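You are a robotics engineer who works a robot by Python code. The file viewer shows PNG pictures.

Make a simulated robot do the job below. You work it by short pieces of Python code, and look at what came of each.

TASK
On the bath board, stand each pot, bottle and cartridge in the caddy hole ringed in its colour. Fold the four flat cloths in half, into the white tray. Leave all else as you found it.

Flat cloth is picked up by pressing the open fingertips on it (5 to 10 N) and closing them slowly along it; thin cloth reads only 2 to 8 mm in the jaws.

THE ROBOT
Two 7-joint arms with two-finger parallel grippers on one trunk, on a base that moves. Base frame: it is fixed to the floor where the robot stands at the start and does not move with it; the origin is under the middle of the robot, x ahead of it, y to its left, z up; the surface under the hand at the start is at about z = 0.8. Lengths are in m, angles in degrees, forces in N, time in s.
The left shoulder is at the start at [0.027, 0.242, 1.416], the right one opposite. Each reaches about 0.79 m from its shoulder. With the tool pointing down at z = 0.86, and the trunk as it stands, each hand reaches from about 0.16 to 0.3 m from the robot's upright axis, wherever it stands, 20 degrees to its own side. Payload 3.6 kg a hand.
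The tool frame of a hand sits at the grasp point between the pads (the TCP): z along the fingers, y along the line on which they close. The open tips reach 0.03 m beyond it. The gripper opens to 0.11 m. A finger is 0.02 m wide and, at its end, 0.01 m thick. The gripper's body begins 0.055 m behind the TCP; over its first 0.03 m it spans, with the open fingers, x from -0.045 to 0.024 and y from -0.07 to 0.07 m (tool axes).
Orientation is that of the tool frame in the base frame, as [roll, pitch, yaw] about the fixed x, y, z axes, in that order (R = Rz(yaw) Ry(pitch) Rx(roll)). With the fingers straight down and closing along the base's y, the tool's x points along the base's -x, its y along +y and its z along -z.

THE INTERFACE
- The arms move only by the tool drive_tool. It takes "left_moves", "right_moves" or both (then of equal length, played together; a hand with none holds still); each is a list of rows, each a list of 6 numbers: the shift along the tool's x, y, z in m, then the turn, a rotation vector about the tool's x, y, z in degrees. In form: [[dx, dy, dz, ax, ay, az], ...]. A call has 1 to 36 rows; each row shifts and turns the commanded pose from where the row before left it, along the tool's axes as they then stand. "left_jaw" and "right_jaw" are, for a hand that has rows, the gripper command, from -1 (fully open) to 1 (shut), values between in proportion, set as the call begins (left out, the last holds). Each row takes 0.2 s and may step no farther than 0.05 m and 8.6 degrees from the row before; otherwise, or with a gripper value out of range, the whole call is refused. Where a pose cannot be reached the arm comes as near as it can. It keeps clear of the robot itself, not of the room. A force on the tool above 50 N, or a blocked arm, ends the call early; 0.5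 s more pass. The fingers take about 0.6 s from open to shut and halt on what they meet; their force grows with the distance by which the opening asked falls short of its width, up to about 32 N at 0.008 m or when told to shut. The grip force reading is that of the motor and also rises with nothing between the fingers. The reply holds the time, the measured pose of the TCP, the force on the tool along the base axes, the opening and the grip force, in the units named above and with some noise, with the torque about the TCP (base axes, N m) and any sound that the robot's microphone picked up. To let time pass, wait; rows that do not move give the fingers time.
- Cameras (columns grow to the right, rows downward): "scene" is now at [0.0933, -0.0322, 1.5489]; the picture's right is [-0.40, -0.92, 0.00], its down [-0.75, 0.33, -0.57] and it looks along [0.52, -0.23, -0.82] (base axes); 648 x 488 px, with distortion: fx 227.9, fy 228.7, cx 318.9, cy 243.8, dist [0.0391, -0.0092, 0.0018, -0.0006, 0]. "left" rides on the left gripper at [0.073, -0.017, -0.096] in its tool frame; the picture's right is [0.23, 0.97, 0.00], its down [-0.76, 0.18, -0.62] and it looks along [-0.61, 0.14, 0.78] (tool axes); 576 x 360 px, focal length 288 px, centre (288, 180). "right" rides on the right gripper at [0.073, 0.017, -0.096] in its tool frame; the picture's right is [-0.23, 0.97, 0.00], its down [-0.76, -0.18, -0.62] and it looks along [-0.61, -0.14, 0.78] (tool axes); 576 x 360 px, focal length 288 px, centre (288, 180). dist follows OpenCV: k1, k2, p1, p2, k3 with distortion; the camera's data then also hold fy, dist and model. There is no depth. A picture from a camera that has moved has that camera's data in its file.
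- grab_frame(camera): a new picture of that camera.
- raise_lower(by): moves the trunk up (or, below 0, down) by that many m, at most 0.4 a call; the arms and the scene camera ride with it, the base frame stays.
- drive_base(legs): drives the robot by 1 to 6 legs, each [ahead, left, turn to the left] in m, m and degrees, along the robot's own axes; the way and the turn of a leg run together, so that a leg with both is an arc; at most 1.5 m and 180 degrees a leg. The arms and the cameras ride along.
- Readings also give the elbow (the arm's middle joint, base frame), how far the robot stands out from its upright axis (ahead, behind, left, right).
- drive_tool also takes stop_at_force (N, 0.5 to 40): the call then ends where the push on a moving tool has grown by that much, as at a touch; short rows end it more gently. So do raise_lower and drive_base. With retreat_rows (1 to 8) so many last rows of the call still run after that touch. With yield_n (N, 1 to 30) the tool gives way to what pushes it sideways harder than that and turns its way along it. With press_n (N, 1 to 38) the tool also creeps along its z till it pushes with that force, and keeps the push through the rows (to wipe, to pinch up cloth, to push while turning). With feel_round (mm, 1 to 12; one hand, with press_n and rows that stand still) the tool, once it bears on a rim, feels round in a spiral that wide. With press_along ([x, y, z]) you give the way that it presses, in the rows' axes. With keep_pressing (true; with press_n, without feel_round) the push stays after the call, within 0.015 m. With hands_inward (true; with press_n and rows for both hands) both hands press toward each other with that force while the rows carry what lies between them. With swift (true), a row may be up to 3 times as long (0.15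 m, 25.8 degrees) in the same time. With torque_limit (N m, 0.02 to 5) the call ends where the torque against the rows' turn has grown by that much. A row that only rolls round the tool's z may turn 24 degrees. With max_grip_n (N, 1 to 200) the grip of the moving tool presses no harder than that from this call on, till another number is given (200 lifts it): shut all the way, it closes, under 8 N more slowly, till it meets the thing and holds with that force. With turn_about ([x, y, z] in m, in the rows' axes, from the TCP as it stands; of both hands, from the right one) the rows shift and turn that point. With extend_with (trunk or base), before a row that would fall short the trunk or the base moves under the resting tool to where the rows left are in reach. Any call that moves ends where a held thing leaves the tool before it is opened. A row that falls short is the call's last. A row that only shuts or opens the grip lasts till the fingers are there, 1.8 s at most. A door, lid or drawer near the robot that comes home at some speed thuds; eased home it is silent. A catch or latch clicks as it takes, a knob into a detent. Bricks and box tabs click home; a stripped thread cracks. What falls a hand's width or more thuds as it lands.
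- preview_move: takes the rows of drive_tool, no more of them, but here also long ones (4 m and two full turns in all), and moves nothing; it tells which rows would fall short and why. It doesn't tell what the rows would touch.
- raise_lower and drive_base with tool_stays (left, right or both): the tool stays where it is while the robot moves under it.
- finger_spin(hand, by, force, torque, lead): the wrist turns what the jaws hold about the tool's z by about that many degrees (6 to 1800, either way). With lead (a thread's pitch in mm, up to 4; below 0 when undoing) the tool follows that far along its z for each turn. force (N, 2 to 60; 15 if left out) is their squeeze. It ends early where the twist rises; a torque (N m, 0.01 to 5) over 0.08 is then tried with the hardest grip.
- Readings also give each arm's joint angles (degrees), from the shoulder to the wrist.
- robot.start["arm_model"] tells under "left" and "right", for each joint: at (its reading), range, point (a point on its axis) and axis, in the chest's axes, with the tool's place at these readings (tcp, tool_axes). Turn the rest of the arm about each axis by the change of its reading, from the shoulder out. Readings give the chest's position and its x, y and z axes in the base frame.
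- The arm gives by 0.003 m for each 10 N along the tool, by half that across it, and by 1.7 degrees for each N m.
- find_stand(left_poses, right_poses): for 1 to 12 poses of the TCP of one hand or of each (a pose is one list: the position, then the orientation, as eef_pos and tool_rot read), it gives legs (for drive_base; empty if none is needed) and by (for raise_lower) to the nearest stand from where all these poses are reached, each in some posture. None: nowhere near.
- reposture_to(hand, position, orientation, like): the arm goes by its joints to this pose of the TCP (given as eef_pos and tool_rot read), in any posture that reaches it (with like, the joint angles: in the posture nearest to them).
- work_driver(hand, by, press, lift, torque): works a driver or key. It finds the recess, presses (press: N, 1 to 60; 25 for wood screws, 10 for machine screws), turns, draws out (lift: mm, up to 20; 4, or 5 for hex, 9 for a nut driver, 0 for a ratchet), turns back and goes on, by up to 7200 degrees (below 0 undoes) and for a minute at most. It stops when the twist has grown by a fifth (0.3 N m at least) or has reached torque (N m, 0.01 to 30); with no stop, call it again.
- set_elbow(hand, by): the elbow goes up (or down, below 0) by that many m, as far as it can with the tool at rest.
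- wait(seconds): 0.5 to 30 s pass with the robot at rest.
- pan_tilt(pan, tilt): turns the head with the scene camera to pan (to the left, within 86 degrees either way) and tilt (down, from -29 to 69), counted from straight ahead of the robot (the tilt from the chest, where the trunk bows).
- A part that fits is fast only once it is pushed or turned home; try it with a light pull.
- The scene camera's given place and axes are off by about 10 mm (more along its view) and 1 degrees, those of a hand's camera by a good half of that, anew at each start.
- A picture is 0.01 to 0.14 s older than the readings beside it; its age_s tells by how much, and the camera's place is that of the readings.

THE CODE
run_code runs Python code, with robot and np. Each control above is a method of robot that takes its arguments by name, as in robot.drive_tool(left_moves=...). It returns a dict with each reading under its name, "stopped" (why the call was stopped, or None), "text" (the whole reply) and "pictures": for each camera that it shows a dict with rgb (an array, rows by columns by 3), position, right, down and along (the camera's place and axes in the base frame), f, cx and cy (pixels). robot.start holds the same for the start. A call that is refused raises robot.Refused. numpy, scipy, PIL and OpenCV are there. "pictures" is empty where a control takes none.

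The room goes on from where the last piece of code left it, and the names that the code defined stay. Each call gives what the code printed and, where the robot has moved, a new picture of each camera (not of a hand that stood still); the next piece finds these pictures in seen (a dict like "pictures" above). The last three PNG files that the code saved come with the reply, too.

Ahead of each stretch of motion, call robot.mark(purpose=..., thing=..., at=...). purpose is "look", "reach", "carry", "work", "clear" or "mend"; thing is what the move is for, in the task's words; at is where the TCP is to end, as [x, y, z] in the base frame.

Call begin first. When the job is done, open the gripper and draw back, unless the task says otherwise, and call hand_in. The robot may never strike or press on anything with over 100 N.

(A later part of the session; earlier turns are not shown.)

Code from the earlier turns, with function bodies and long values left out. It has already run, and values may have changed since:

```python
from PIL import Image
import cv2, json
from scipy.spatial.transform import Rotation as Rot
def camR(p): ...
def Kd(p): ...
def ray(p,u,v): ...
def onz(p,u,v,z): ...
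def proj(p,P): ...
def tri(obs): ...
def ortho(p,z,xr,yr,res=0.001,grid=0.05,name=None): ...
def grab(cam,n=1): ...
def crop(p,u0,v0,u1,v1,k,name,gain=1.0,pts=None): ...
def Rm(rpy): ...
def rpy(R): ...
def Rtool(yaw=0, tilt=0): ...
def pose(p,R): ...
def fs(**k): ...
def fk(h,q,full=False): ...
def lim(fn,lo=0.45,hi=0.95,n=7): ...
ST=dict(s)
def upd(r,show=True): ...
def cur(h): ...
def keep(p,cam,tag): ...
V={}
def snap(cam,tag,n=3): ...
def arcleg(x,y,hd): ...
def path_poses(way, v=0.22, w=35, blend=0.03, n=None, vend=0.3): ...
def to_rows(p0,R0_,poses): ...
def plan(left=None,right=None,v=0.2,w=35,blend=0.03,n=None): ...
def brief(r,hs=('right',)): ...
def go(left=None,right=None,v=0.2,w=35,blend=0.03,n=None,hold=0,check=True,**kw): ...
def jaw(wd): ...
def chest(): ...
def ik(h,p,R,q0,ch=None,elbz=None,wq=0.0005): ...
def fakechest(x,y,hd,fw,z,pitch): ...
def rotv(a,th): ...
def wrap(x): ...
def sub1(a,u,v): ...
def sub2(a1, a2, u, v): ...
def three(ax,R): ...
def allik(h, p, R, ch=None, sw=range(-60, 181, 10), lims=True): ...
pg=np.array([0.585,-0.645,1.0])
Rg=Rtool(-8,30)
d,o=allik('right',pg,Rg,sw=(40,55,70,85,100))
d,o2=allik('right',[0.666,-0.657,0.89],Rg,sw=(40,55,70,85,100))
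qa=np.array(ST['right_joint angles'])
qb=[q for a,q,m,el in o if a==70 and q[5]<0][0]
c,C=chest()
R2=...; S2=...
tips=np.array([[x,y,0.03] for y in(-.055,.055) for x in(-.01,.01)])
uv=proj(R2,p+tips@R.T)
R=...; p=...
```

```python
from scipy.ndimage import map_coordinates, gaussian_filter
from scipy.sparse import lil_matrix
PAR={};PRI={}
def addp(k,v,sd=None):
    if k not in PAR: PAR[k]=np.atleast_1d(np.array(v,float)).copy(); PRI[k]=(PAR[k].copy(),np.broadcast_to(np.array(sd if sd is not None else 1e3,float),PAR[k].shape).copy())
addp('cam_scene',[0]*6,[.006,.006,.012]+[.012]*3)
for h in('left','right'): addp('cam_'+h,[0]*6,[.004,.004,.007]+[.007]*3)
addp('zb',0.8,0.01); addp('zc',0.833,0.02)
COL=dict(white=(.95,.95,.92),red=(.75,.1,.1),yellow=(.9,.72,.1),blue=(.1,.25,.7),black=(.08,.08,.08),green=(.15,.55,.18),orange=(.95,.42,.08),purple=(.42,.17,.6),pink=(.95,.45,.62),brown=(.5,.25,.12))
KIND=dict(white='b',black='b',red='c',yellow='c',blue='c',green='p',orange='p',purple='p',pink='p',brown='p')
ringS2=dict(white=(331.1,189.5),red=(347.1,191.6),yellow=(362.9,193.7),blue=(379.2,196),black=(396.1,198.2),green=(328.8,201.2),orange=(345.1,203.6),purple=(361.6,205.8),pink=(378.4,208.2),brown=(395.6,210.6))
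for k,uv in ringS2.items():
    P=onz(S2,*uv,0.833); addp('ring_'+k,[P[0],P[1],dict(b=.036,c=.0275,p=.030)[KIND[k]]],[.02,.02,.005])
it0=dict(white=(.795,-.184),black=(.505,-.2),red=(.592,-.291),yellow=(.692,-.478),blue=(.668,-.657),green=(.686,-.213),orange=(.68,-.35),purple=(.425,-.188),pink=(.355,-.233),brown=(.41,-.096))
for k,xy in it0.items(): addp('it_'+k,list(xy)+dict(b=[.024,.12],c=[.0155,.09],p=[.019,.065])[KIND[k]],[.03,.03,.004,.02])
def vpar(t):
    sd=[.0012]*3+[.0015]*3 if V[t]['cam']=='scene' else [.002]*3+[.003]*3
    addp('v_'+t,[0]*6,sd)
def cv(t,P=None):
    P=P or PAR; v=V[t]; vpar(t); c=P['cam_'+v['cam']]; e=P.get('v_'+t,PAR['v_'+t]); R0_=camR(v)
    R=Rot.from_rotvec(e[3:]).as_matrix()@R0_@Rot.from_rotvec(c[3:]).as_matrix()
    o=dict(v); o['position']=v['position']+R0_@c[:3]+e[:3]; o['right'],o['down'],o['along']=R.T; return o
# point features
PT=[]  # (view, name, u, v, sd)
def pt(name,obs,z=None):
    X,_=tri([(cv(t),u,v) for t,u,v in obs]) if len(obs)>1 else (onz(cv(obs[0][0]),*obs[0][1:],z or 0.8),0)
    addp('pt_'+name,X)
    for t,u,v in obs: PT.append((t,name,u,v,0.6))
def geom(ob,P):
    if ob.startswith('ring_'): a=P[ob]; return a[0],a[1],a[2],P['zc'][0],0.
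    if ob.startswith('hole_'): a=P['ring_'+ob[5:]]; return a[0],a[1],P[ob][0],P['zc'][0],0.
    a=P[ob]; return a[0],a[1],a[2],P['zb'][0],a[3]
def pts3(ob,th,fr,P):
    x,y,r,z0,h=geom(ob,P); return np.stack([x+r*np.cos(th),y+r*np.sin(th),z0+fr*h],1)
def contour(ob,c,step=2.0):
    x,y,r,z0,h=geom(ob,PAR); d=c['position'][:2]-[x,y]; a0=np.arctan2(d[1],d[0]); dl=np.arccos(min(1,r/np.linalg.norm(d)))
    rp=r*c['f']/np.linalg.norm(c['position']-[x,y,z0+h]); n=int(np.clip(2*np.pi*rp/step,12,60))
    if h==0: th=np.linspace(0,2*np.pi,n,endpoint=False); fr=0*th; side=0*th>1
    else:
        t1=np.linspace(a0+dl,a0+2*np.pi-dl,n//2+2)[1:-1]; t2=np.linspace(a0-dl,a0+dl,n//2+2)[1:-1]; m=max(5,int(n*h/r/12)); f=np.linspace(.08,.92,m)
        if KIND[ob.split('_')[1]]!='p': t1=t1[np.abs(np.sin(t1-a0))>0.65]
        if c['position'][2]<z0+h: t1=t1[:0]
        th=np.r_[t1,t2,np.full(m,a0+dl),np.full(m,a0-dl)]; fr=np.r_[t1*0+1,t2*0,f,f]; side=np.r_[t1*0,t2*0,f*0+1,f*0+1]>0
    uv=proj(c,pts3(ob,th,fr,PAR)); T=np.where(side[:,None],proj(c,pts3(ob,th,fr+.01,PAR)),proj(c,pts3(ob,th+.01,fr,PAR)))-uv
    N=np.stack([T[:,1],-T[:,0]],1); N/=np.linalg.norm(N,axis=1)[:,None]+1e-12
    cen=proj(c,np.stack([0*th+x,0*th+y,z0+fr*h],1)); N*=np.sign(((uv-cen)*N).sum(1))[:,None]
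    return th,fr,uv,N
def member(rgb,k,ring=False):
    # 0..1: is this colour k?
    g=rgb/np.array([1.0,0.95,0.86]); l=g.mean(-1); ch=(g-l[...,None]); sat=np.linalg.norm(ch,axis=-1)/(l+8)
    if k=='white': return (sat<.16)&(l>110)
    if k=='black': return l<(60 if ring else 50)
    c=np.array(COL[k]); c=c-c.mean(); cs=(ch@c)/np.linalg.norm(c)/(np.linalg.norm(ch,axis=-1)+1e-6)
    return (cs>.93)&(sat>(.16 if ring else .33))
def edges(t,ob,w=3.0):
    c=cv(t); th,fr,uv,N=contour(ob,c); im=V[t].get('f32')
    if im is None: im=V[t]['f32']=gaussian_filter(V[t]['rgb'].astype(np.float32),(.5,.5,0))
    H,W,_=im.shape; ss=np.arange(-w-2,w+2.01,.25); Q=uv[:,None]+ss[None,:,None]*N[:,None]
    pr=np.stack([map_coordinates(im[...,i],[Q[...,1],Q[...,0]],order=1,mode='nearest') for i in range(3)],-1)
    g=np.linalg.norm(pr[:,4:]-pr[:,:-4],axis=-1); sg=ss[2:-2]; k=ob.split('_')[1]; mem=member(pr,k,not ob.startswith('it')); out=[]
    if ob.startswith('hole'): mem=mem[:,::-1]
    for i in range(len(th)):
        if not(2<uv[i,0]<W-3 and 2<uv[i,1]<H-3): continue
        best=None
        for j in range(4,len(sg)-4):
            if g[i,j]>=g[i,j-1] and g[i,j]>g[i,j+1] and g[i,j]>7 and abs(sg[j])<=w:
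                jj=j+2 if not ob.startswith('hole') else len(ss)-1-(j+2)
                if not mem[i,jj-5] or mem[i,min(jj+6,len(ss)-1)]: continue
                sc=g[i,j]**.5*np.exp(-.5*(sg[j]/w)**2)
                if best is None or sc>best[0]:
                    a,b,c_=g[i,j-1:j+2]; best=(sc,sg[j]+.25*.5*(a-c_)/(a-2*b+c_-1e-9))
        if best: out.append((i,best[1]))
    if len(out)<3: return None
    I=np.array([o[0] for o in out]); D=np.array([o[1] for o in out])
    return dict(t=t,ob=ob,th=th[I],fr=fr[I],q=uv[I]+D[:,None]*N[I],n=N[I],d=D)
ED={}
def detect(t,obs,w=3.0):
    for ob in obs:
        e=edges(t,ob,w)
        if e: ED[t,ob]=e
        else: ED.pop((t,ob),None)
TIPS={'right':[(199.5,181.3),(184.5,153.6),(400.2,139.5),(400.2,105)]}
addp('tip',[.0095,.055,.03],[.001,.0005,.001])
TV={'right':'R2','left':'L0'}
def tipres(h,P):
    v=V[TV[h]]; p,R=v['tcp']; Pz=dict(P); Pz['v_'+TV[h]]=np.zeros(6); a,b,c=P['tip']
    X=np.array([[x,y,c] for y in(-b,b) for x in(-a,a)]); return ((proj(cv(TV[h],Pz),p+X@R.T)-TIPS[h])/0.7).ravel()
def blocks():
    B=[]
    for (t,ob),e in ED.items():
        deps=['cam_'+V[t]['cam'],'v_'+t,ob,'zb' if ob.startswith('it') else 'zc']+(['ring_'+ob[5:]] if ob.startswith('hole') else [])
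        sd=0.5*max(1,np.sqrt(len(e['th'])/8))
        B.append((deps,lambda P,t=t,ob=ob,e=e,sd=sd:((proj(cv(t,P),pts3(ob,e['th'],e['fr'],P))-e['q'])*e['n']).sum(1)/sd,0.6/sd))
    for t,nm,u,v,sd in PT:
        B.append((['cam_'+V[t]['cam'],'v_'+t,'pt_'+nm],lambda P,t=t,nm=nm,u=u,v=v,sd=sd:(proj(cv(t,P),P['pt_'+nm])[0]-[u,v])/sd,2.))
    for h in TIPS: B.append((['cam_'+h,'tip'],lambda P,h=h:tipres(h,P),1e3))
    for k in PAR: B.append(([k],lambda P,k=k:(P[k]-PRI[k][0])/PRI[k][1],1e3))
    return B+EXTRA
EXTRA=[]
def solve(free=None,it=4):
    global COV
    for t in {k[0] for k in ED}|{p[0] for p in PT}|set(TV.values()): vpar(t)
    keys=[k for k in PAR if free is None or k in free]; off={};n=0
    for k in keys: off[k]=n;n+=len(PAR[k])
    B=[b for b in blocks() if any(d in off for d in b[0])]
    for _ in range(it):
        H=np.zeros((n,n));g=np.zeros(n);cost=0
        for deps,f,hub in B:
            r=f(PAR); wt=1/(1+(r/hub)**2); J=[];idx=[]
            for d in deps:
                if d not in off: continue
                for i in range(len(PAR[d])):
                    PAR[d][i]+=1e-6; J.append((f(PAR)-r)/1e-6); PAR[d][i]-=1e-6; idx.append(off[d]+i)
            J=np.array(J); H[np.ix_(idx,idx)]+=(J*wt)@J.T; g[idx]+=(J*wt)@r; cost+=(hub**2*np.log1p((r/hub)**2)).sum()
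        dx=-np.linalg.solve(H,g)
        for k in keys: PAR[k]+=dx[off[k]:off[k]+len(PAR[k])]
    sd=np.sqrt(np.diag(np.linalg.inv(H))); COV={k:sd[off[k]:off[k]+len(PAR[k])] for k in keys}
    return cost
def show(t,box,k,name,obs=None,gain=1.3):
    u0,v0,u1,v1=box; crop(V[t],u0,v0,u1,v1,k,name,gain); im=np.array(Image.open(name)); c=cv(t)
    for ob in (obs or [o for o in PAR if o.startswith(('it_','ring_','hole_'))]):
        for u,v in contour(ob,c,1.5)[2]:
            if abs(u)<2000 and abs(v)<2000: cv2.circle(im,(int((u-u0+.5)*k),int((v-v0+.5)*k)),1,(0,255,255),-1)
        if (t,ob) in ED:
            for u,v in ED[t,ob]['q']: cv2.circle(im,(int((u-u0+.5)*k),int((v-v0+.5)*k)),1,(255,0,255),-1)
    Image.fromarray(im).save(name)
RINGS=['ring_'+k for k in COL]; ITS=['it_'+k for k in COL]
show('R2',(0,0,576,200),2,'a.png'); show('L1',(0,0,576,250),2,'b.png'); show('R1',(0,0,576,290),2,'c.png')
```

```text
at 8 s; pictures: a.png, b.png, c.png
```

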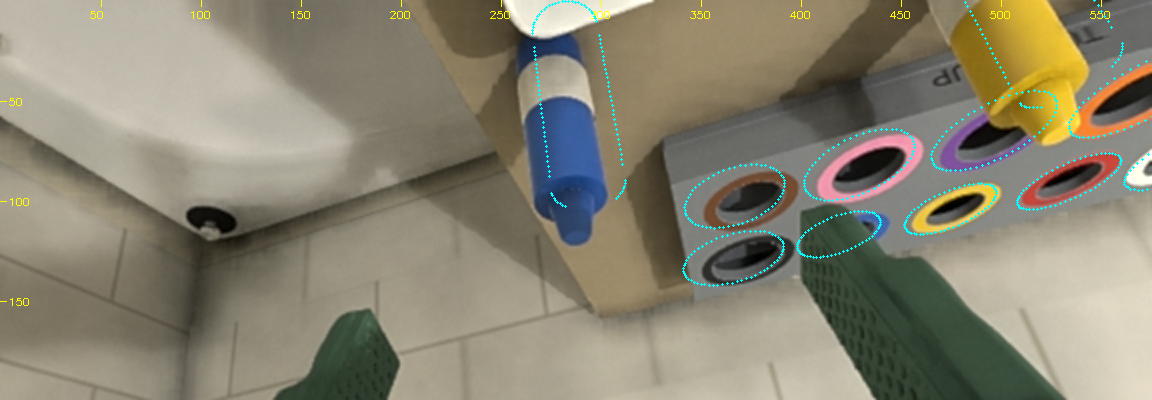

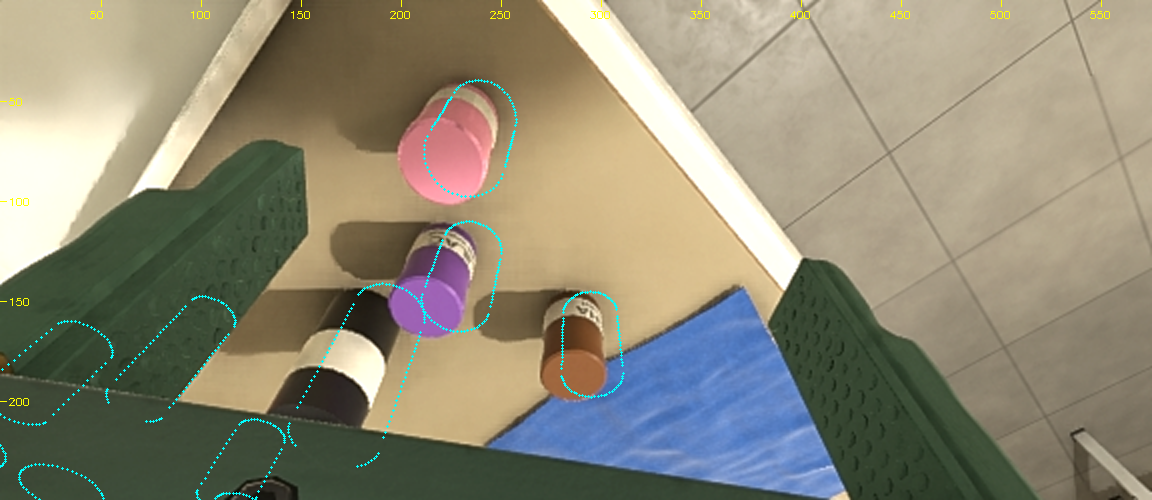

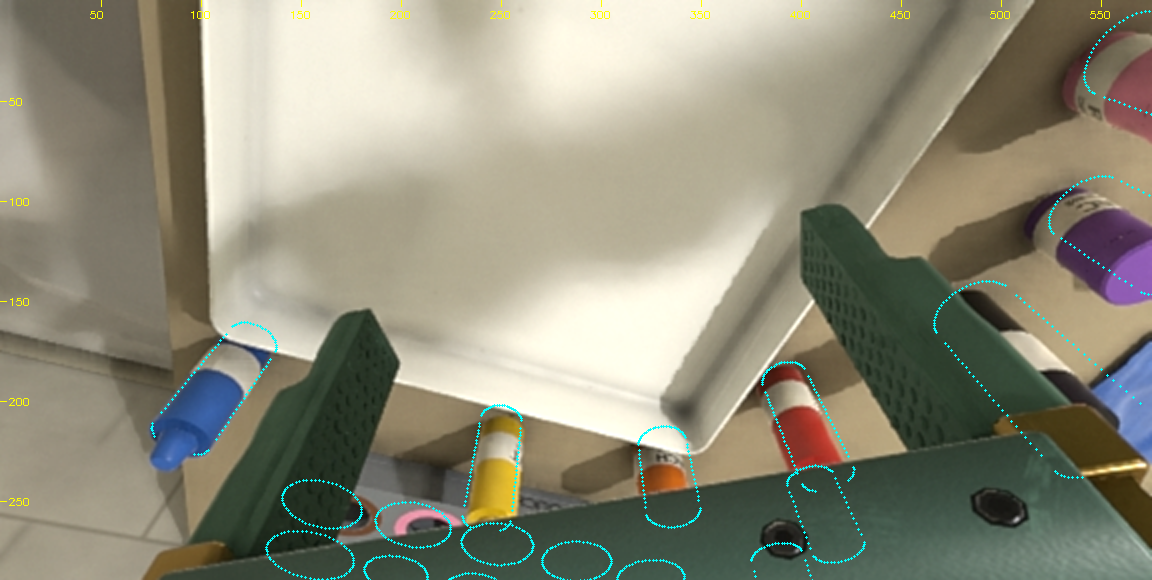

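```python
ringS0=dict(white=(305.5,183.1),red=(320.5,179.8),yellow=(334.5,176.6),blue=(348.3,173.5),black=(362.1,170.5),green=(311,193.8),orange=(326,190.3),purple=(340.4,186.9),pink=(354.8,183.6),brown=(368.8,180.3))
ringR2=dict(brown=(375,100.6),pink=(434.3,84.2),yellow=(477.3,104),red=(534.6,89.5),black=(373.5,130))
EXTRA.clear()
def fpt(t,fn,deps,uv,sd=0.8):
    vpar(t); EXTRA.append((['cam_'+V[t]['cam'],'v_'+t]+deps,lambda P:(proj(cv(t,P),fn(P))[0]-uv)/sd,3.))
for t,D in(('S0',ringS0),('S2',ringS2),('R2',ringR2)):
    for k,uv in D.items(): fpt(t,lambda P,k=k:np.r_[P['ring_'+k][:2],P['zc']],['ring_'+k,'zc'],uv)
def top(k,dz=0): return (lambda P:np.r_[P['it_'+k][:2],P['zb'][0]+P['it_'+k][3]+dz]),['it_'+k,'zb']
def bot(k): return (lambda P:np.r_[P['it_'+k][:2],P['zb'][0]]),['it_'+k,'zb']
for t,k,uv in[('S0','pink',(342.5,283.5)),('R0','pink',(411,69.5)),('L1','pink',(221,78.5)),('S0','purple',(322.1,269.6)),('L1','purple',(213,153)),('L0','brown',(184,98.5)),('R0','brown',(559,90)),('L1','brown',(287,187)),
  ('S0','green',(300.9,214.3)),('S1','green',(302.3,215.7)),('S0','orange',(332.5,204.3)),('S2','orange',(337.7,218.8)),('S0','black',(315.4,242.2)),('S1','black',(289.5,245.6)),('S0','white',(284.2,189.3)),('S1','white',(299.6,187.4)),
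  ('R2','blue',(285,99)),('R1','blue',(89,217)),('R2','yellow',(519,42)),('S2','yellow',(371.6,217)),('S0','yellow',(359,190.4)),('S0','red',(329,222)),('S2','red',(319.5,233.5))]:
    fpt(t,*top(k),uv,1.0)
for t,k,uv in[('S0','pink',(341.2,291.5)),('S0','green',(301.3,224.5)),('S0','white',(286.7,209)),('S0','red',(328,235)),('S0','yellow',(356.6,205.3)),('S0','black',(315.3,259.5)),('S1','green',(302.7,226.3)),('S1','white',(301,206.4)),('S2','red',(319.3,247)),('S2','yellow',(367.5,230.5)),('L1','brown',(287,159.5)),('L1','purple',(223,126)),('L1','pink',(231,58))]:
    fpt(t,*bot(k),uv,1.5)
PT.clear()
pt('bl_nr',[('S0',288.5,327.3),('L1',370,142.5)])
pt('bl_nl',[('S0',203.7,354.2),('L0',477,81.5)])
pt('rd_nr',[('S0',195,358.5),('L0',498,85.5)])
pt('bl_fr',[('L0',219,187.5),('R0',516,173.5)])
pt('bd_fr',[('S2',423.5,191.8),('R2',299,157.5),('S0',376.5,160)])
for nm in('bl_nr','bl_nl','rd_nr','bl_fr','bd_fr'):
    EXTRA.append((['pt_'+nm,'zb'],lambda P,nm=nm:np.array([(P['pt_'+nm][2]-P['zb'][0]-(0.002 if nm!='bd_fr' else 0))/0.0015]),3.))
def report():
    for k in PAR:
        if not k.startswith('v_'): print(k,PAR[k],'+-',COV.get(k,''))
print(solve(it=6)); report()
for k in PAR:
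    if k.startswith('v_'): print(k,PAR[k])
show('R2',(0,0,576,200),2,'a.png'); show('L1',(0,0,576,250),2,'b.png'); show('R1',(0,0,576,290),2,'c.png')
```

```text
34.85016148768658
cam_scene [ 0.0013  0.0013  0.0198  0.0066 -0.0024 -0.0075] +- [0.0046 0.0044 0.0053 0.0051 0.005  0.0049]
cam_left [0.0039 0.003  0.0101 0.0048 0.007  0.0004] +- [0.0027 0.0025 0.0035 0.0058 0.0057 0.0055]
cam_right [-0.0005 -0.0023 -0.0048 -0.0028 -0.0006  0.0142] +- [0.0009 0.001  0.0015 0.0054 0.0049 0.0028]
zb [0.801] +- [0.0037]
zc [0.834] +- [0.0032]
ring_white [ 0.89   -0.3094  0.036 ] +- [0.0052 0.0036 0.005 ]
ring_red [ 0.8842 -0.3827  0.0275] +- [0.0042 0.0031 0.005 ]
ring_yellow [ 0.8795 -0.4522  0.0275] +- [0.0043 0.0027 0.005 ]
ring_blue [ 0.8741 -0.5221  0.0275] +- [0.0052 0.0036 0.005 ]
ring_black [ 0.8691 -0.593   0.036 ] +- [0.0045 0.0026 0.005 ]
ring_green [ 0.8151 -0.3063  0.03  ] +- [0.0047 0.0035 0.005 ]
ring_orange [ 0.8096 -0.3767  0.03  ] +- [0.0046 0.0034 0.005 ]
ring_purple [ 0.805  -0.4464  0.03  ] +- [0.0047 0.0034 0.005 ]
ring_pink [ 0.7995 -0.5162  0.03  ] +- [0.0036 0.0023 0.005 ]
ring_brown [ 0.795  -0.5857  0.03  ] +- [0.0037 0.0023 0.005 ]
it_white [ 0.8009 -0.1869  0.024   0.1103] +- [0.0065 0.0037 0.004  0.0059]
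it_black [ 0.5138 -0.2025  0.024   0.112 ] +- [0.0048 0.0033 0.004  0.0072]
it_red [ 0.5977 -0.292   0.0155  0.0836] +- [0.0048 0.0032 0.004  0.0064]
it_yellow [ 0.702  -0.478   0.0155  0.0814] +- [0.0034 0.0025 0.004  0.0034]
it_blue [ 0.6695 -0.6658  0.0155  0.086 ] +- [0.012  0.0045 0.004  0.0099]
it_green [ 0.6918 -0.2134  0.019   0.064 ] +- [0.0056 0.0035 0.004  0.0064]
it_orange [ 0.691  -0.3515  0.019   0.0655] +- [0.0095 0.0042 0.004  0.0104]
it_purple [ 0.4342 -0.1902  0.019   0.064 ] +- [0.003  0.0024 0.004  0.0034]
it_pink [ 0.3604 -0.2314  0.019   0.0666] +- [0.0025 0.0021 0.004  0.0037]
it_brown [ 0.4142 -0.0969  0.019   0.0638] +- [0.0023 0.0027 0.004  0.0021]
tip [0.0096 0.0552 0.0297] +- [0.0002 0.0005 0.001 ]
pt_bl_nr [ 0.321  -0.0326  0.8024] +- [0.0025 0.0032 0.0039]
pt_bl_nl [0.3474 0.2142 0.8025] +- [0.0031 0.0049 0.004 ]
pt_rd_nr [0.3457 0.2397 0.8034] +- [0.0031 0.0052 0.004 ]
pt_bl_fr [ 0.5726 -0.0615  0.8025] +- [0.0035 0.003  0.0039]
pt_bd_fr [ 0.9573 -0.7331  0.8011] +- [0.0067 0.0037 0.0039]
v_R2 [-0.0008 -0.0006 -0.0007  0.0006  0.0006 -0.0007]
v_L1 [-0.      0.0003  0.0005  0.0001  0.0005  0.0005]
v_R1 [ 0.0006 -0.0002  0.0008 -0.0004 -0.0008  0.    ]
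v_S0 [ 0.     -0.0004  0.     -0.0007 -0.0002  0.    ]
v_S2 [-0.0001  0.0002 -0.0002  0.0004  0.0004  0.    ]
v_R0 [-0.0005 -0.0007  0.0005  0.0005 -0.0012 -0.0005]
v_L0 [ 0.0007  0.0009 -0.0006  0.0005  0.0007  0.0002]
v_S1 [-0.      0.0001  0.      0.0001  0.      0.0001]
at 8 s; pictures: a.png, b.png, c.png
```

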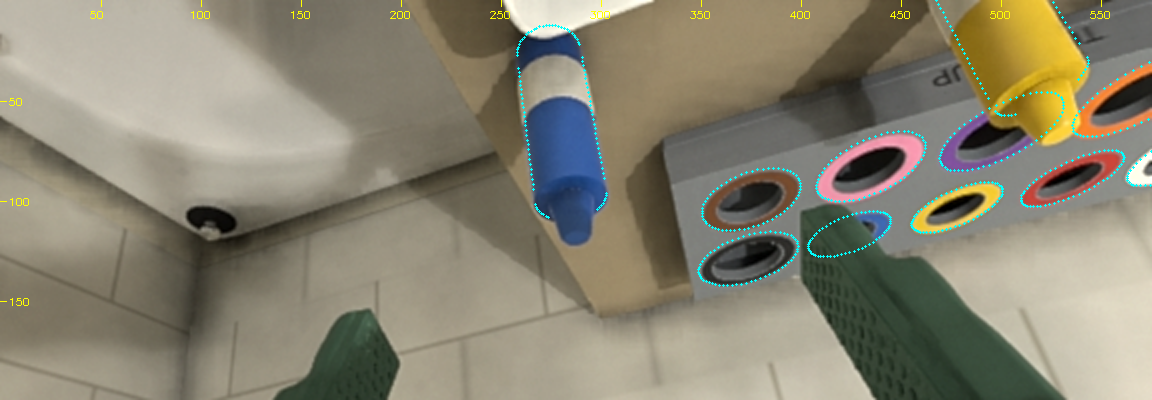

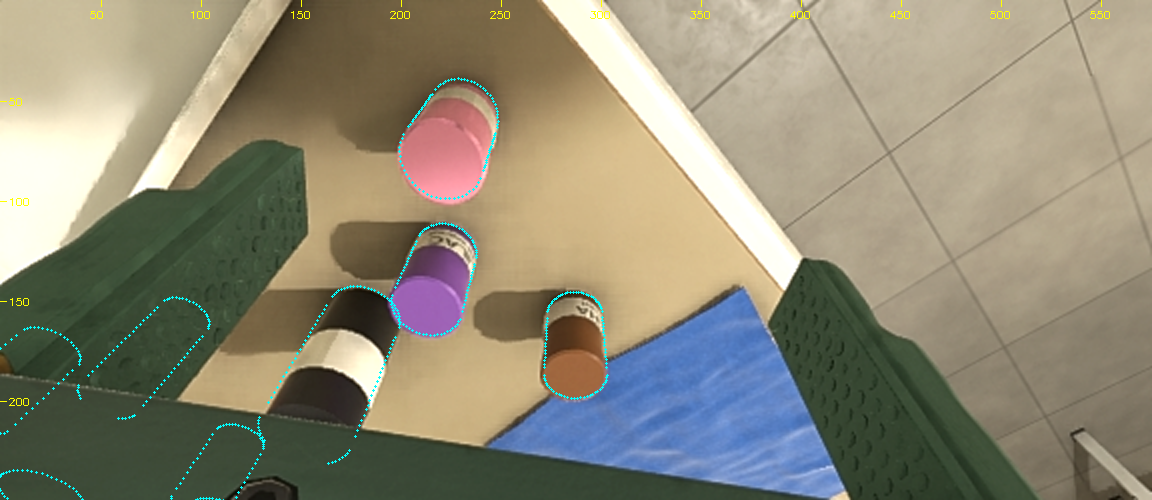

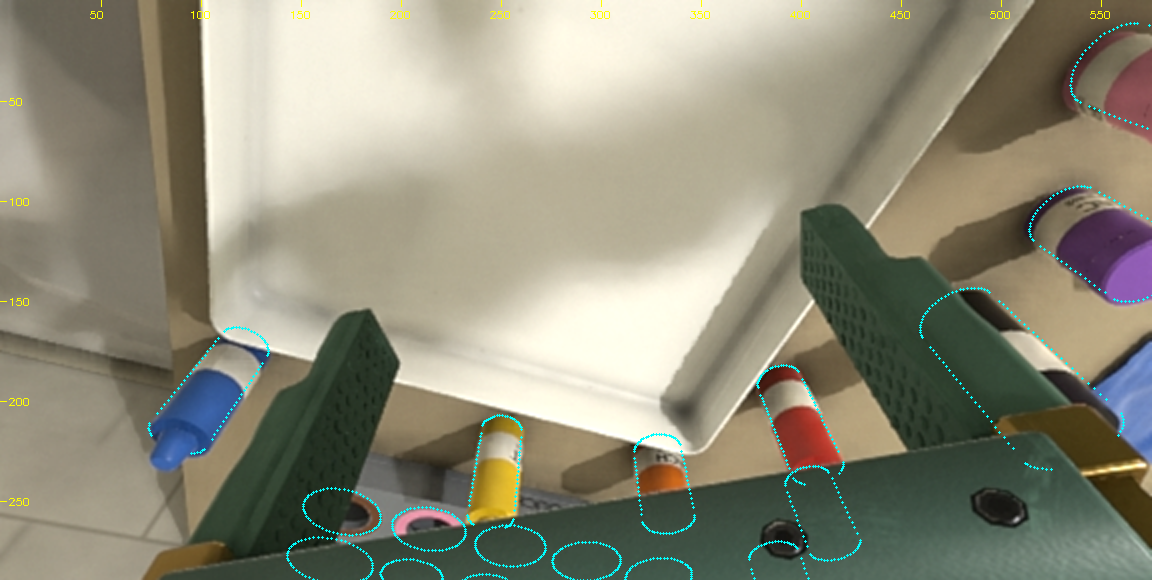

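```python
for k in COL: addp('hole_'+k,[dict(b=.027,c=.018,p=.0215)[KIND[k]]],.004)
HOLES=['hole_'+k for k in COL]
VIS={'S0':RINGS+[i for i in ITS if i not in('it_blue','it_brown')],'S2':RINGS+['it_'+k for k in('white','green','orange','red','yellow','blue')],
 'R0':['it_pink','it_brown','it_red','it_purple'],'R1':['it_blue','it_yellow','it_orange','it_red','it_purple','it_pink','ring_pink','ring_brown'],
 'R2':['it_blue','it_yellow']+[r for r in RINGS if r!='ring_green']+['hole_'+k for k in('brown','pink','yellow','red','black','purple')],'L0':['it_brown','it_purple','it_pink'],'L1':['it_pink','it_purple','it_brown','it_black']}
for w in(3,2):
    for t,o in VIS.items(): detect(t,o,w if t[0]!='S' else 1.5)
    print(solve(it=3))
report()
show('R2',(240,0,576,170),4,'a.png'); show('S2',(280,170,440,260),8,'b.png'); show('R1',(0,0,576,290),2,'c.png')
```

```text
291.194728775002
254.79812878602718
cam_scene [ 0.0016 -0.0006  0.0219  0.0055 -0.0034 -0.0116] +- [0.0033 0.0034 0.0039 0.0038 0.0036 0.0034]
cam_left [ 0.0036  0.003   0.0101  0.0051  0.0055 -0.0019] +- [0.0025 0.0023 0.0026 0.0049 0.0049 0.0041]
cam_right [-0.0006 -0.0019 -0.0052 -0.001  -0.0004  0.0151] +- [0.0006 0.0008 0.0014 0.0033 0.0034 0.0022]
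zb [0.799] +- [0.0024]
zc [0.8326] +- [0.0024]
ring_white [ 0.8912 -0.3076  0.0351] +- [0.0033 0.0021 0.0007]
ring_red [ 0.8867 -0.3803  0.0264] +- [0.0031 0.0018 0.0003]
ring_yellow [ 0.882  -0.4502  0.0273] +- [0.0031 0.0018 0.0004]
ring_blue [ 0.8772 -0.5199  0.0267] +- [0.0031 0.0018 0.0006]
ring_black [ 0.8721 -0.5919  0.0339] +- [0.0032 0.0019 0.0004]
ring_green [ 0.8172 -0.3049  0.0299] +- [0.0029 0.0019 0.0007]
ring_orange [ 0.8121 -0.3742  0.0301] +- [0.0027 0.0017 0.0005]
ring_purple [ 0.8076 -0.4454  0.0288] +- [0.0027 0.0016 0.0004]
ring_pink [ 0.8024 -0.5149  0.0297] +- [0.0027 0.0016 0.0003]
ring_brown [ 0.7977 -0.5847  0.0291] +- [0.0027 0.0017 0.0003]
it_white [ 0.8017 -0.1858  0.0239  0.1129] +- [0.003  0.0022 0.0008 0.0028]
it_black [ 0.5147 -0.2023  0.0221  0.1166] +- [0.0018 0.0018 0.0005 0.0036]
it_red [ 0.5987 -0.2914  0.0157  0.0868] +- [0.0017 0.0015 0.0003 0.0033]
it_yellow [ 0.7036 -0.4775  0.0163  0.0837] +- [0.0021 0.0014 0.0002 0.0011]
it_blue [ 0.6716 -0.6659  0.0157  0.0867] +- [0.0022 0.0018 0.0002 0.001 ]
it_green [ 0.6908 -0.2124  0.0179  0.0678] +- [0.0031 0.002  0.0008 0.0033]
it_orange [ 0.6949 -0.3507  0.0182  0.0675] +- [0.0022 0.0015 0.0003 0.0018]
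it_purple [ 0.4377 -0.1907  0.0187  0.0656] +- [0.0019 0.0018 0.0004 0.0019]
it_pink [ 0.3613 -0.2323  0.0174  0.0696] +- [0.0017 0.0016 0.0003 0.0023]
it_brown [ 0.4165 -0.0981  0.0197  0.0656] +- [0.0016 0.0021 0.0003 0.001 ]
tip [0.0096 0.0553 0.0296] +- [0.0002 0.0005 0.001 ]
pt_bl_nr [ 0.322  -0.0328  0.8007] +- [0.002  0.0027 0.0027]
pt_bl_nl [0.3475 0.2139 0.8006] +- [0.0025 0.0039 0.0028]
pt_rd_nr [0.3458 0.2394 0.8016] +- [0.0026 0.0041 0.0028]
pt_bl_fr [ 0.5735 -0.062   0.8017] +- [0.0023 0.0025 0.0026]
pt_bd_fr [ 0.9602 -0.7325  0.7988] +- [0.005  0.003  0.0028]
hole_white [0.027] +- [0.004]
hole_red [0.0172] +- [0.0003]
hole_yellow [0.0181] +- [0.0005]
hole_blue [0.018] +- [0.004]
hole_black [0.0269] +- [0.0004]
hole_green [0.0215] +- [0.004]
hole_orange [0.0215] +- [0.004]
hole_purple [0.0192] +- [0.0005]
hole_pink [0.0203] +- [0.0003]
hole_brown [0.0215] +- [0.0004]
at 8 s; pictures: a.png, b.png, c.png
```

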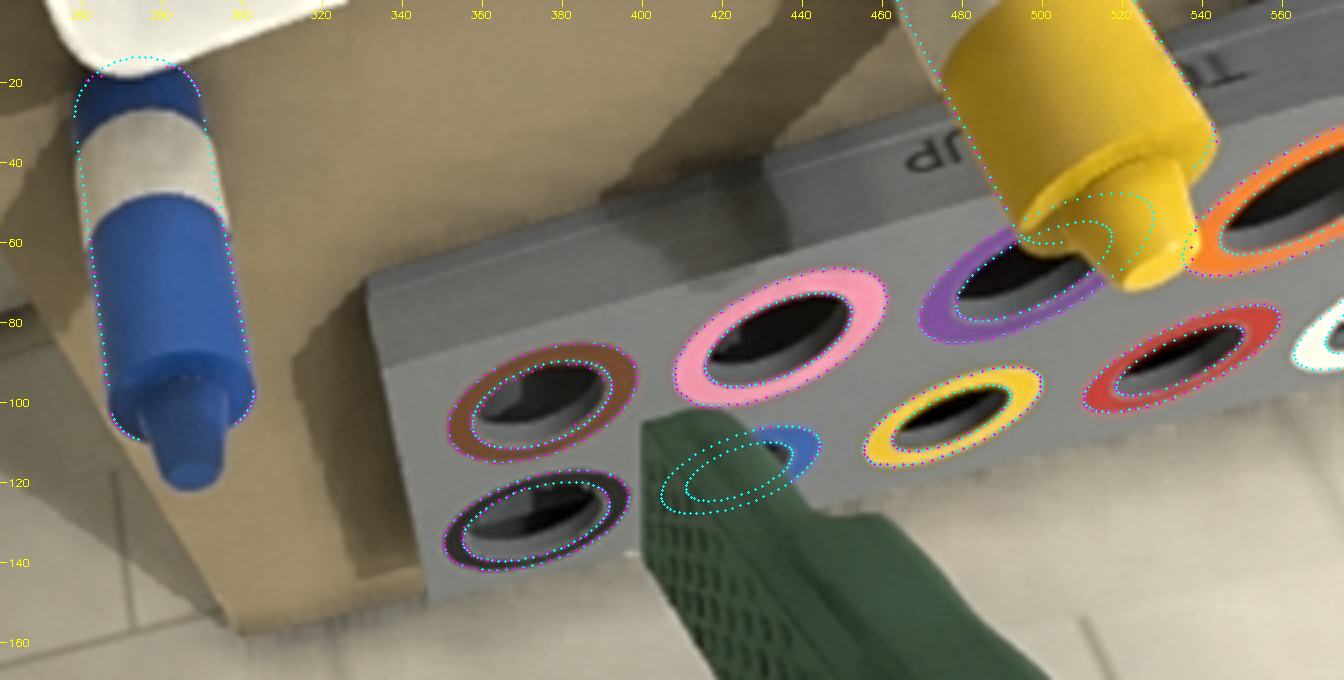

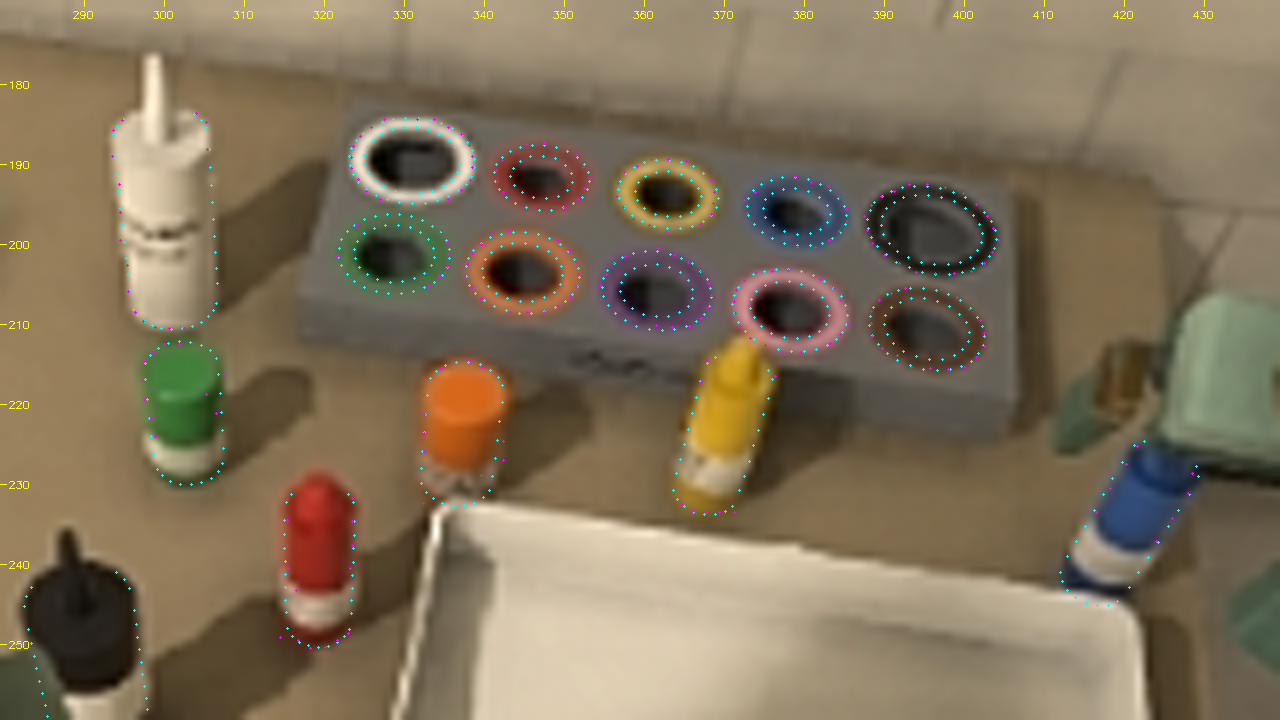

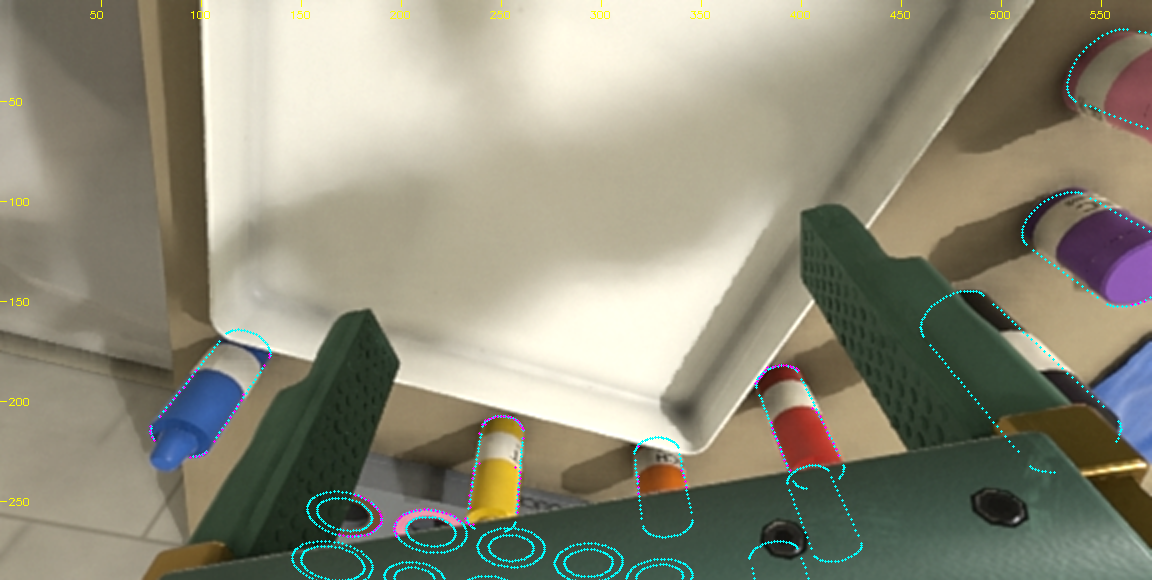

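```python
def gpose(k,yaw,tilt,hz,tz=0.005):
    R=Rtool(yaw,tilt); a=PAR['it_'+k]; return np.array([a[0],a[1],PAR['zb'][0]+hz])-R[:,2]*tz,R
def mark(pu,th,at): robot.mark(purpose=pu,thing=th,at=[float(x) for x in at])
p,R=gpose('blue',-8,30,0.071)
mark('reach','blue cartridge',p)
r=go(left=[([0.30,0.10,1.0],Rtool(45,10))],right=[(p-R[:,2]*0.06,R),(p,R)],v=0.18,right_jaw=jaw(0.07))
G=snap('right','Gblue'); S3=snap('scene','S3',5)
detect('Gblue',['it_blue']+RINGS+HOLES,4); show('Gblue',(0,0,576,300),2,'a.png')
```

```text
t 11.1 stopped: None
left [0.3001, 0.1003, 1.0009] [-179.9, 10.0, -135.0] F [0.2, 0.0, -0.1] T [0.01, 0.02, 0.0] open 0.11 0.1 elb [-0.002, 0.107, 1.2619] q [53.7, 37.6, -73.6, 80.4, 78.7, -86.0, 83.7]
right [0.6692, -0.6655, 0.8746] [179.9, 30.2, 171.7] F [0.1, 0.1, 0.1] T [-0.01, -0.03, 0.01] open 0.0699 0.1 elb [0.3269, -0.669, 1.189] q [20.7, 37.9, -16.3, 40.8, 42.2, -40.1, 37.8]
  > left joints allow a turn about the tool's z of: [250.0, -90.0]
  > right joints allow a turn about the tool's z of: [240.0, -240.0]
at 11 s; pictures: scene, right, left, a.png
```

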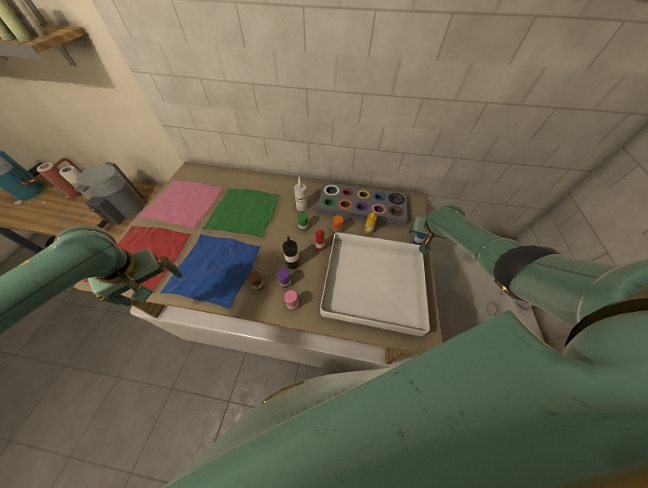

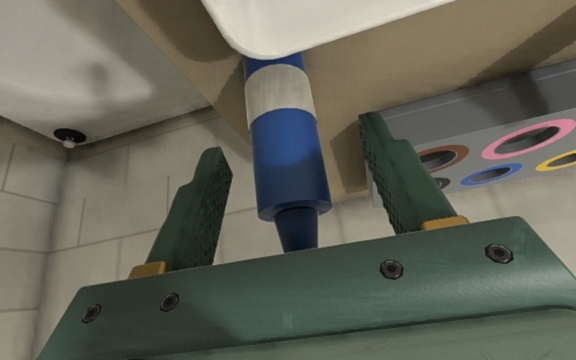

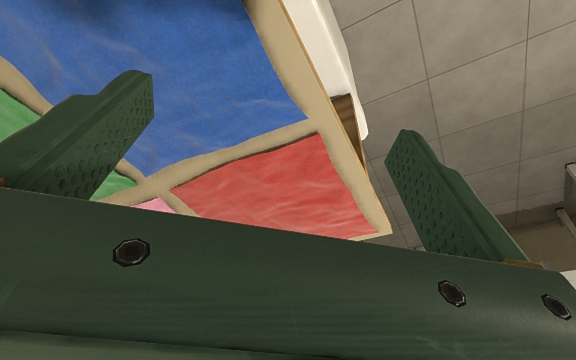

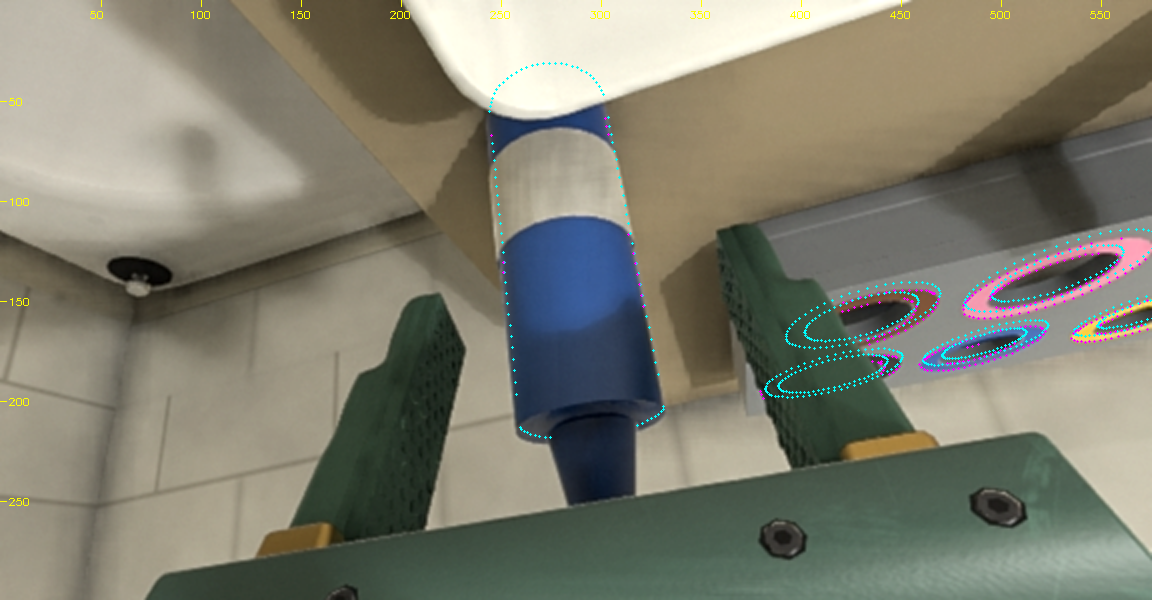

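```python
print(G['rgb'][150,250:262], G['rgb'][200,254:266])
def member(rgb,k,ring=False):
    g=rgb/np.array([1.0,0.95,0.86]); l=g.mean(-1); ch=(g-l[...,None]); sat=np.linalg.norm(ch,axis=-1)/(l+8)
    if k=='white': return (sat<.14)&(l>(150 if ring else 95))
    if k=='black': return (l<(62 if ring else 52))&(sat<.2)
    c=np.array(COL[k]); c=c-c.mean(); cs=(ch@c)/np.linalg.norm(c)/(np.linalg.norm(ch,axis=-1)+1e-6)
    return (cs>.88)&(sat>dict(brown=.36,yellow=.42,orange=.45,green=.38).get(k,.2))
VIS['S3']=RINGS+[i for i in ITS if i!='it_blue']
VIS['Gblue']=['it_blue']+[a+k for a in('ring_','hole_') for k in('pink','blue','yellow','brown')]
for k in list(ED):
    if k[0]=='Gblue': ED.pop(k)
for w in(4,2.5,2):
    for t,o in VIS.items(): detect(t,o,w if t[0]!='S' else 1.5)
    print(solve(it=2))
def rep2(ks):
    for k in ks: print(k,PAR[k],'+-',COV.get(k,''))
rep2(['cam_right','cam_scene','zb','zc','it_blue','ring_blue','hole_blue','v_Gblue','v_R2','v_R1','v_R0'])
show('Gblue',(180,0,576,260),3,'a.png')
def truetool(t):
    v=V[t]; p,R=v['tcp']; e=PAR['v_'+t]; Re=Rot.from_rotvec(e[3:]).as_matrix(); c=v['position']
    return c+e[:3]+Re@(p-c),Re@R
pt_,Rt_=truetool('Gblue'); a=PAR['it_blue']
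print('axis pt in tool',Rt_.T@(np.array([a[0],a[1],PAR['zb'][0]+0.071])-pt_))
```

```text
[[90 86 76]
 [91 90 86]
 [70 73 76]
 [53 58 68]
 [44 52 65]
 [39 49 64]
 [36 47 65]
 [35 47 69]
 [34 49 73]
 [34 50 76]
 [34 51 79]
 [34 52 82]] [[137 132 117]
 [134 131 119]
 [ 91  91  88]
 [ 47  53  58]
 [ 34  42  53]
 [ 29  40  54]
 [ 27  38  54]
 [ 26  38  53]
 [ 24  36  52]
 [ 25  36  52]
 [ 25  36  52]
 [ 26  37  53]]
493.3996020619998
379.43777533651763
364.5892786932272
cam_right [-0.0009 -0.0017 -0.0056 -0.0004  0.0016  0.0149] +- [0.0005 0.0007 0.0014 0.0024 0.0028 0.002 ]
cam_scene [ 0.0005  0.0025  0.0236  0.0091 -0.002  -0.0112] +- [0.0028 0.0027 0.0033 0.003  0.0032 0.0029]
zb [0.8006] +- [0.0019]
zc [0.8336] +- [0.0019]
it_blue [ 0.6712 -0.666   0.0159  0.0862] +- [0.0019 0.0014 0.0002 0.0009]
ring_blue [ 0.8773 -0.5201  0.0266] +- [0.0026 0.0014 0.0003]
hole_blue [0.0168] +- [0.0004]
v_Gblue [-0.001   0.0004 -0.001   0.      0.0012  0.0019] +- [0.0013 0.0013 0.0013 0.0023 0.0022 0.0023]
v_R2 [-0.001  -0.0005 -0.0002  0.0009 -0.     -0.0008] +- [0.0012 0.0012 0.0012 0.002  0.0022 0.0021]
v_R1 [ 0.0002 -0.001   0.0015  0.0003 -0.0012 -0.0006] +- [0.0012 0.0013 0.0012 0.0023 0.0023 0.002 ]
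v_R0 [ 0.0001 -0.0011  0.0004 -0.0005 -0.0004 -0.0017] +- [0.0014 0.0014 0.0014 0.0025 0.0024 0.0023]
axis pt in tool [-0.0018 -0.0007  0.0033]
at 11 s; pictures: a.png
```

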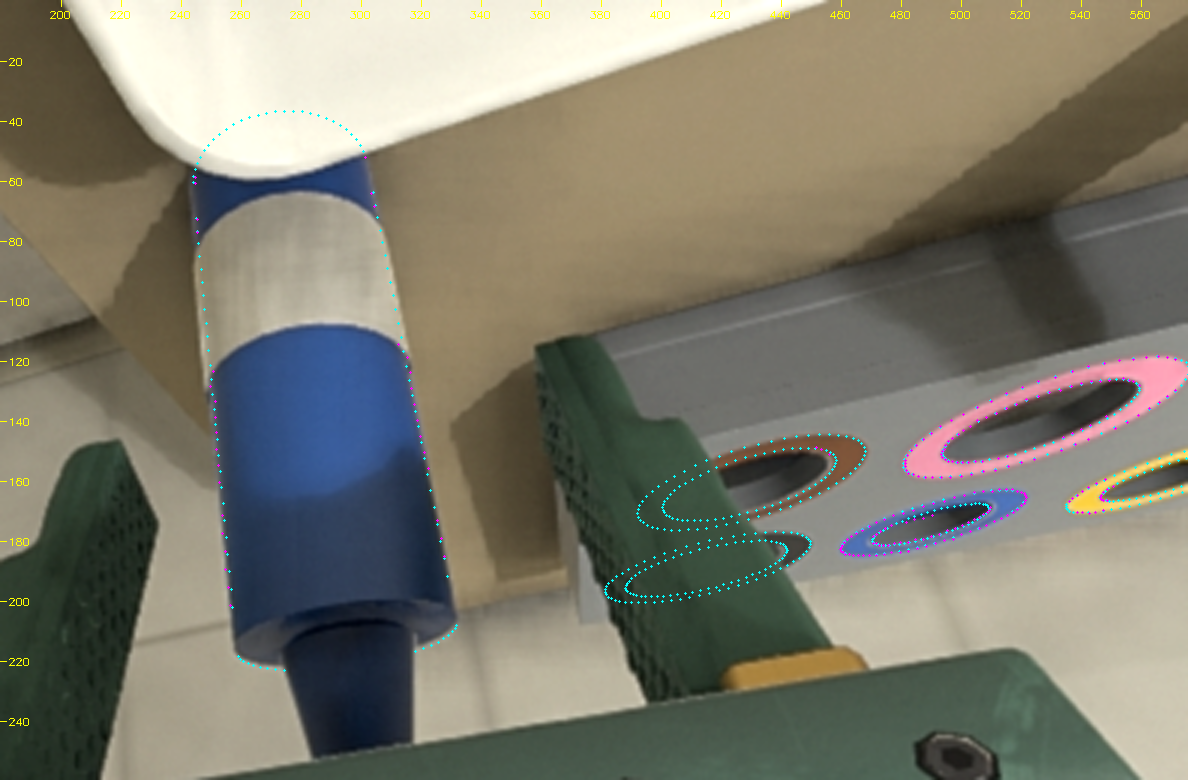

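```python
mark('reach','blue cartridge',cur('right')[0])
r=upd(robot.drive_tool(right_moves=[[0]*6],right_jaw=1,max_grip_n=15),False); brief(r)
H=snap('right','Hblue',2)
assert 0.025<r['right_opening']<0.036
p,R=cur('right'); q=np.array([0.725,-0.585,0.965])
mark('carry','blue cartridge',q)
r=go(right=[(p+[0.003,0,0.07],R),(q,Rtool(-5,30))],v=0.15)
C1=snap('right','C1')
crop(H,180,0,576,260,3,'a.png',1.3)
```

```text
t 13.8 stopped: None
right [0.6691, -0.666, 0.8745] [-179.7, 30.0, 172.4] F [0.3, -0.6, 0.4] T [-0.07, -0.04, -0.01] open 0.0316 15.4 elb [0.3279, -0.6689, 1.1898] q [21.0, 37.9, -16.4, 40.3, 42.7, -40.2, 36.8]
  > right joints allow a turn about the tool's z of: [240.0, -240.0]
t 15.9 stopped: None
right [0.7249, -0.5853, 0.9651] [179.6, 29.9, 174.6] F [0.0, 0.1, -0.9] T [-0.02, -0.05, -0.01] open 0.0315 15.5 elb [0.3588, -0.643, 1.2089] q [30.9, 36.5, -16.2, 49.8, 42.6, -60.2, 45.1]
  > right joints allow a turn about the tool's z of: [220.0, -230.0]
at 16 s; pictures: scene, right, a.png
```

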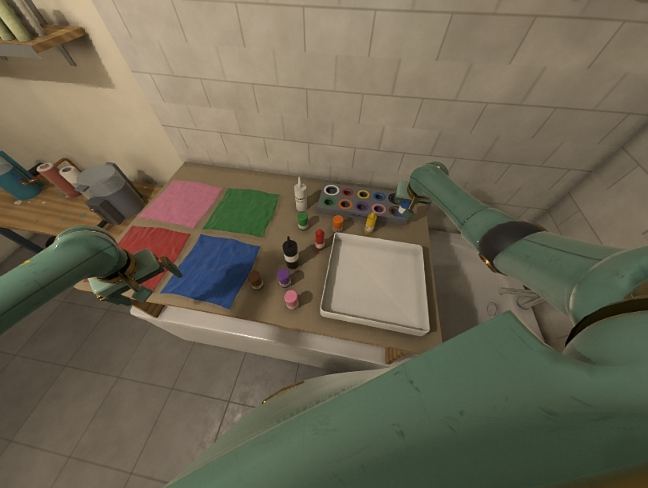

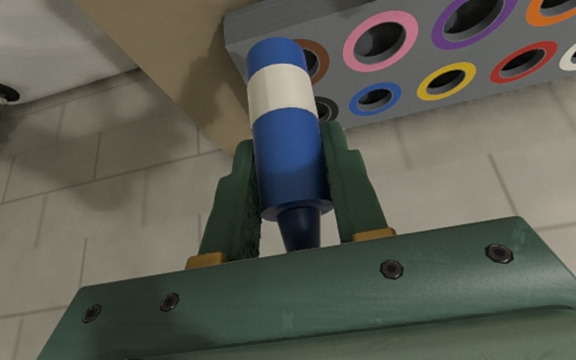

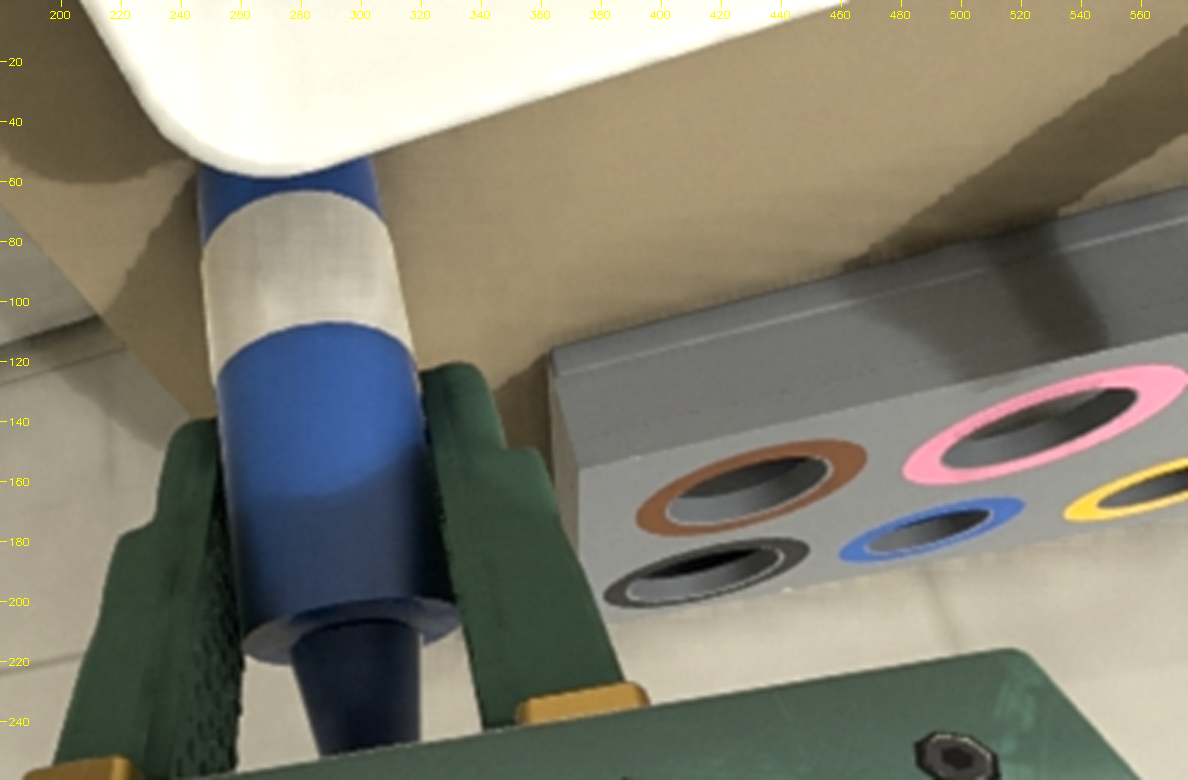

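```python
mark('carry','blue cartridge',cur('right')[0])
r=upd(robot.raise_lower(by=-0.2,tool_stays='both'),False); brief(r,('left','right')); print(r['chest position'],r['chest axes'],r['stands out'],r['trunk travel left (down, up)'])
```

```text
t 19.4 stopped: None
left [0.3006, 0.1005, 1.0012] [-179.8, 10.2, -134.8] F [0.1, -0.1, 0.0] T [0.03, 0.01, 0.0] open 0.11 0.0 elb [0.0039, 0.1709, 1.153] q [78.8, 49.6, -70.9, 107.1, 109.2, -115.8, 107.5]
right [0.7256, -0.5852, 0.9663] [179.6, 29.8, 174.7] F [-0.1, 0.2, -1.0] T [-0.02, -0.06, 0.0] open 0.0315 15.4 elb [0.384, -0.7059, 1.05] q [31.0, 52.4, -4.4, 89.2, 68.1, -103.3, 67.4]
[0.0331, -0.3461, 1.2159] [[0.8588, 0.4973, -0.1233], [-0.5011, 0.8654, 0.0001], [0.1067, 0.0617, 0.9924]] [0.56, 0.28, 0.53, 0.6] [-0.33, 0.433]
at 19 s; pictures: scene
```

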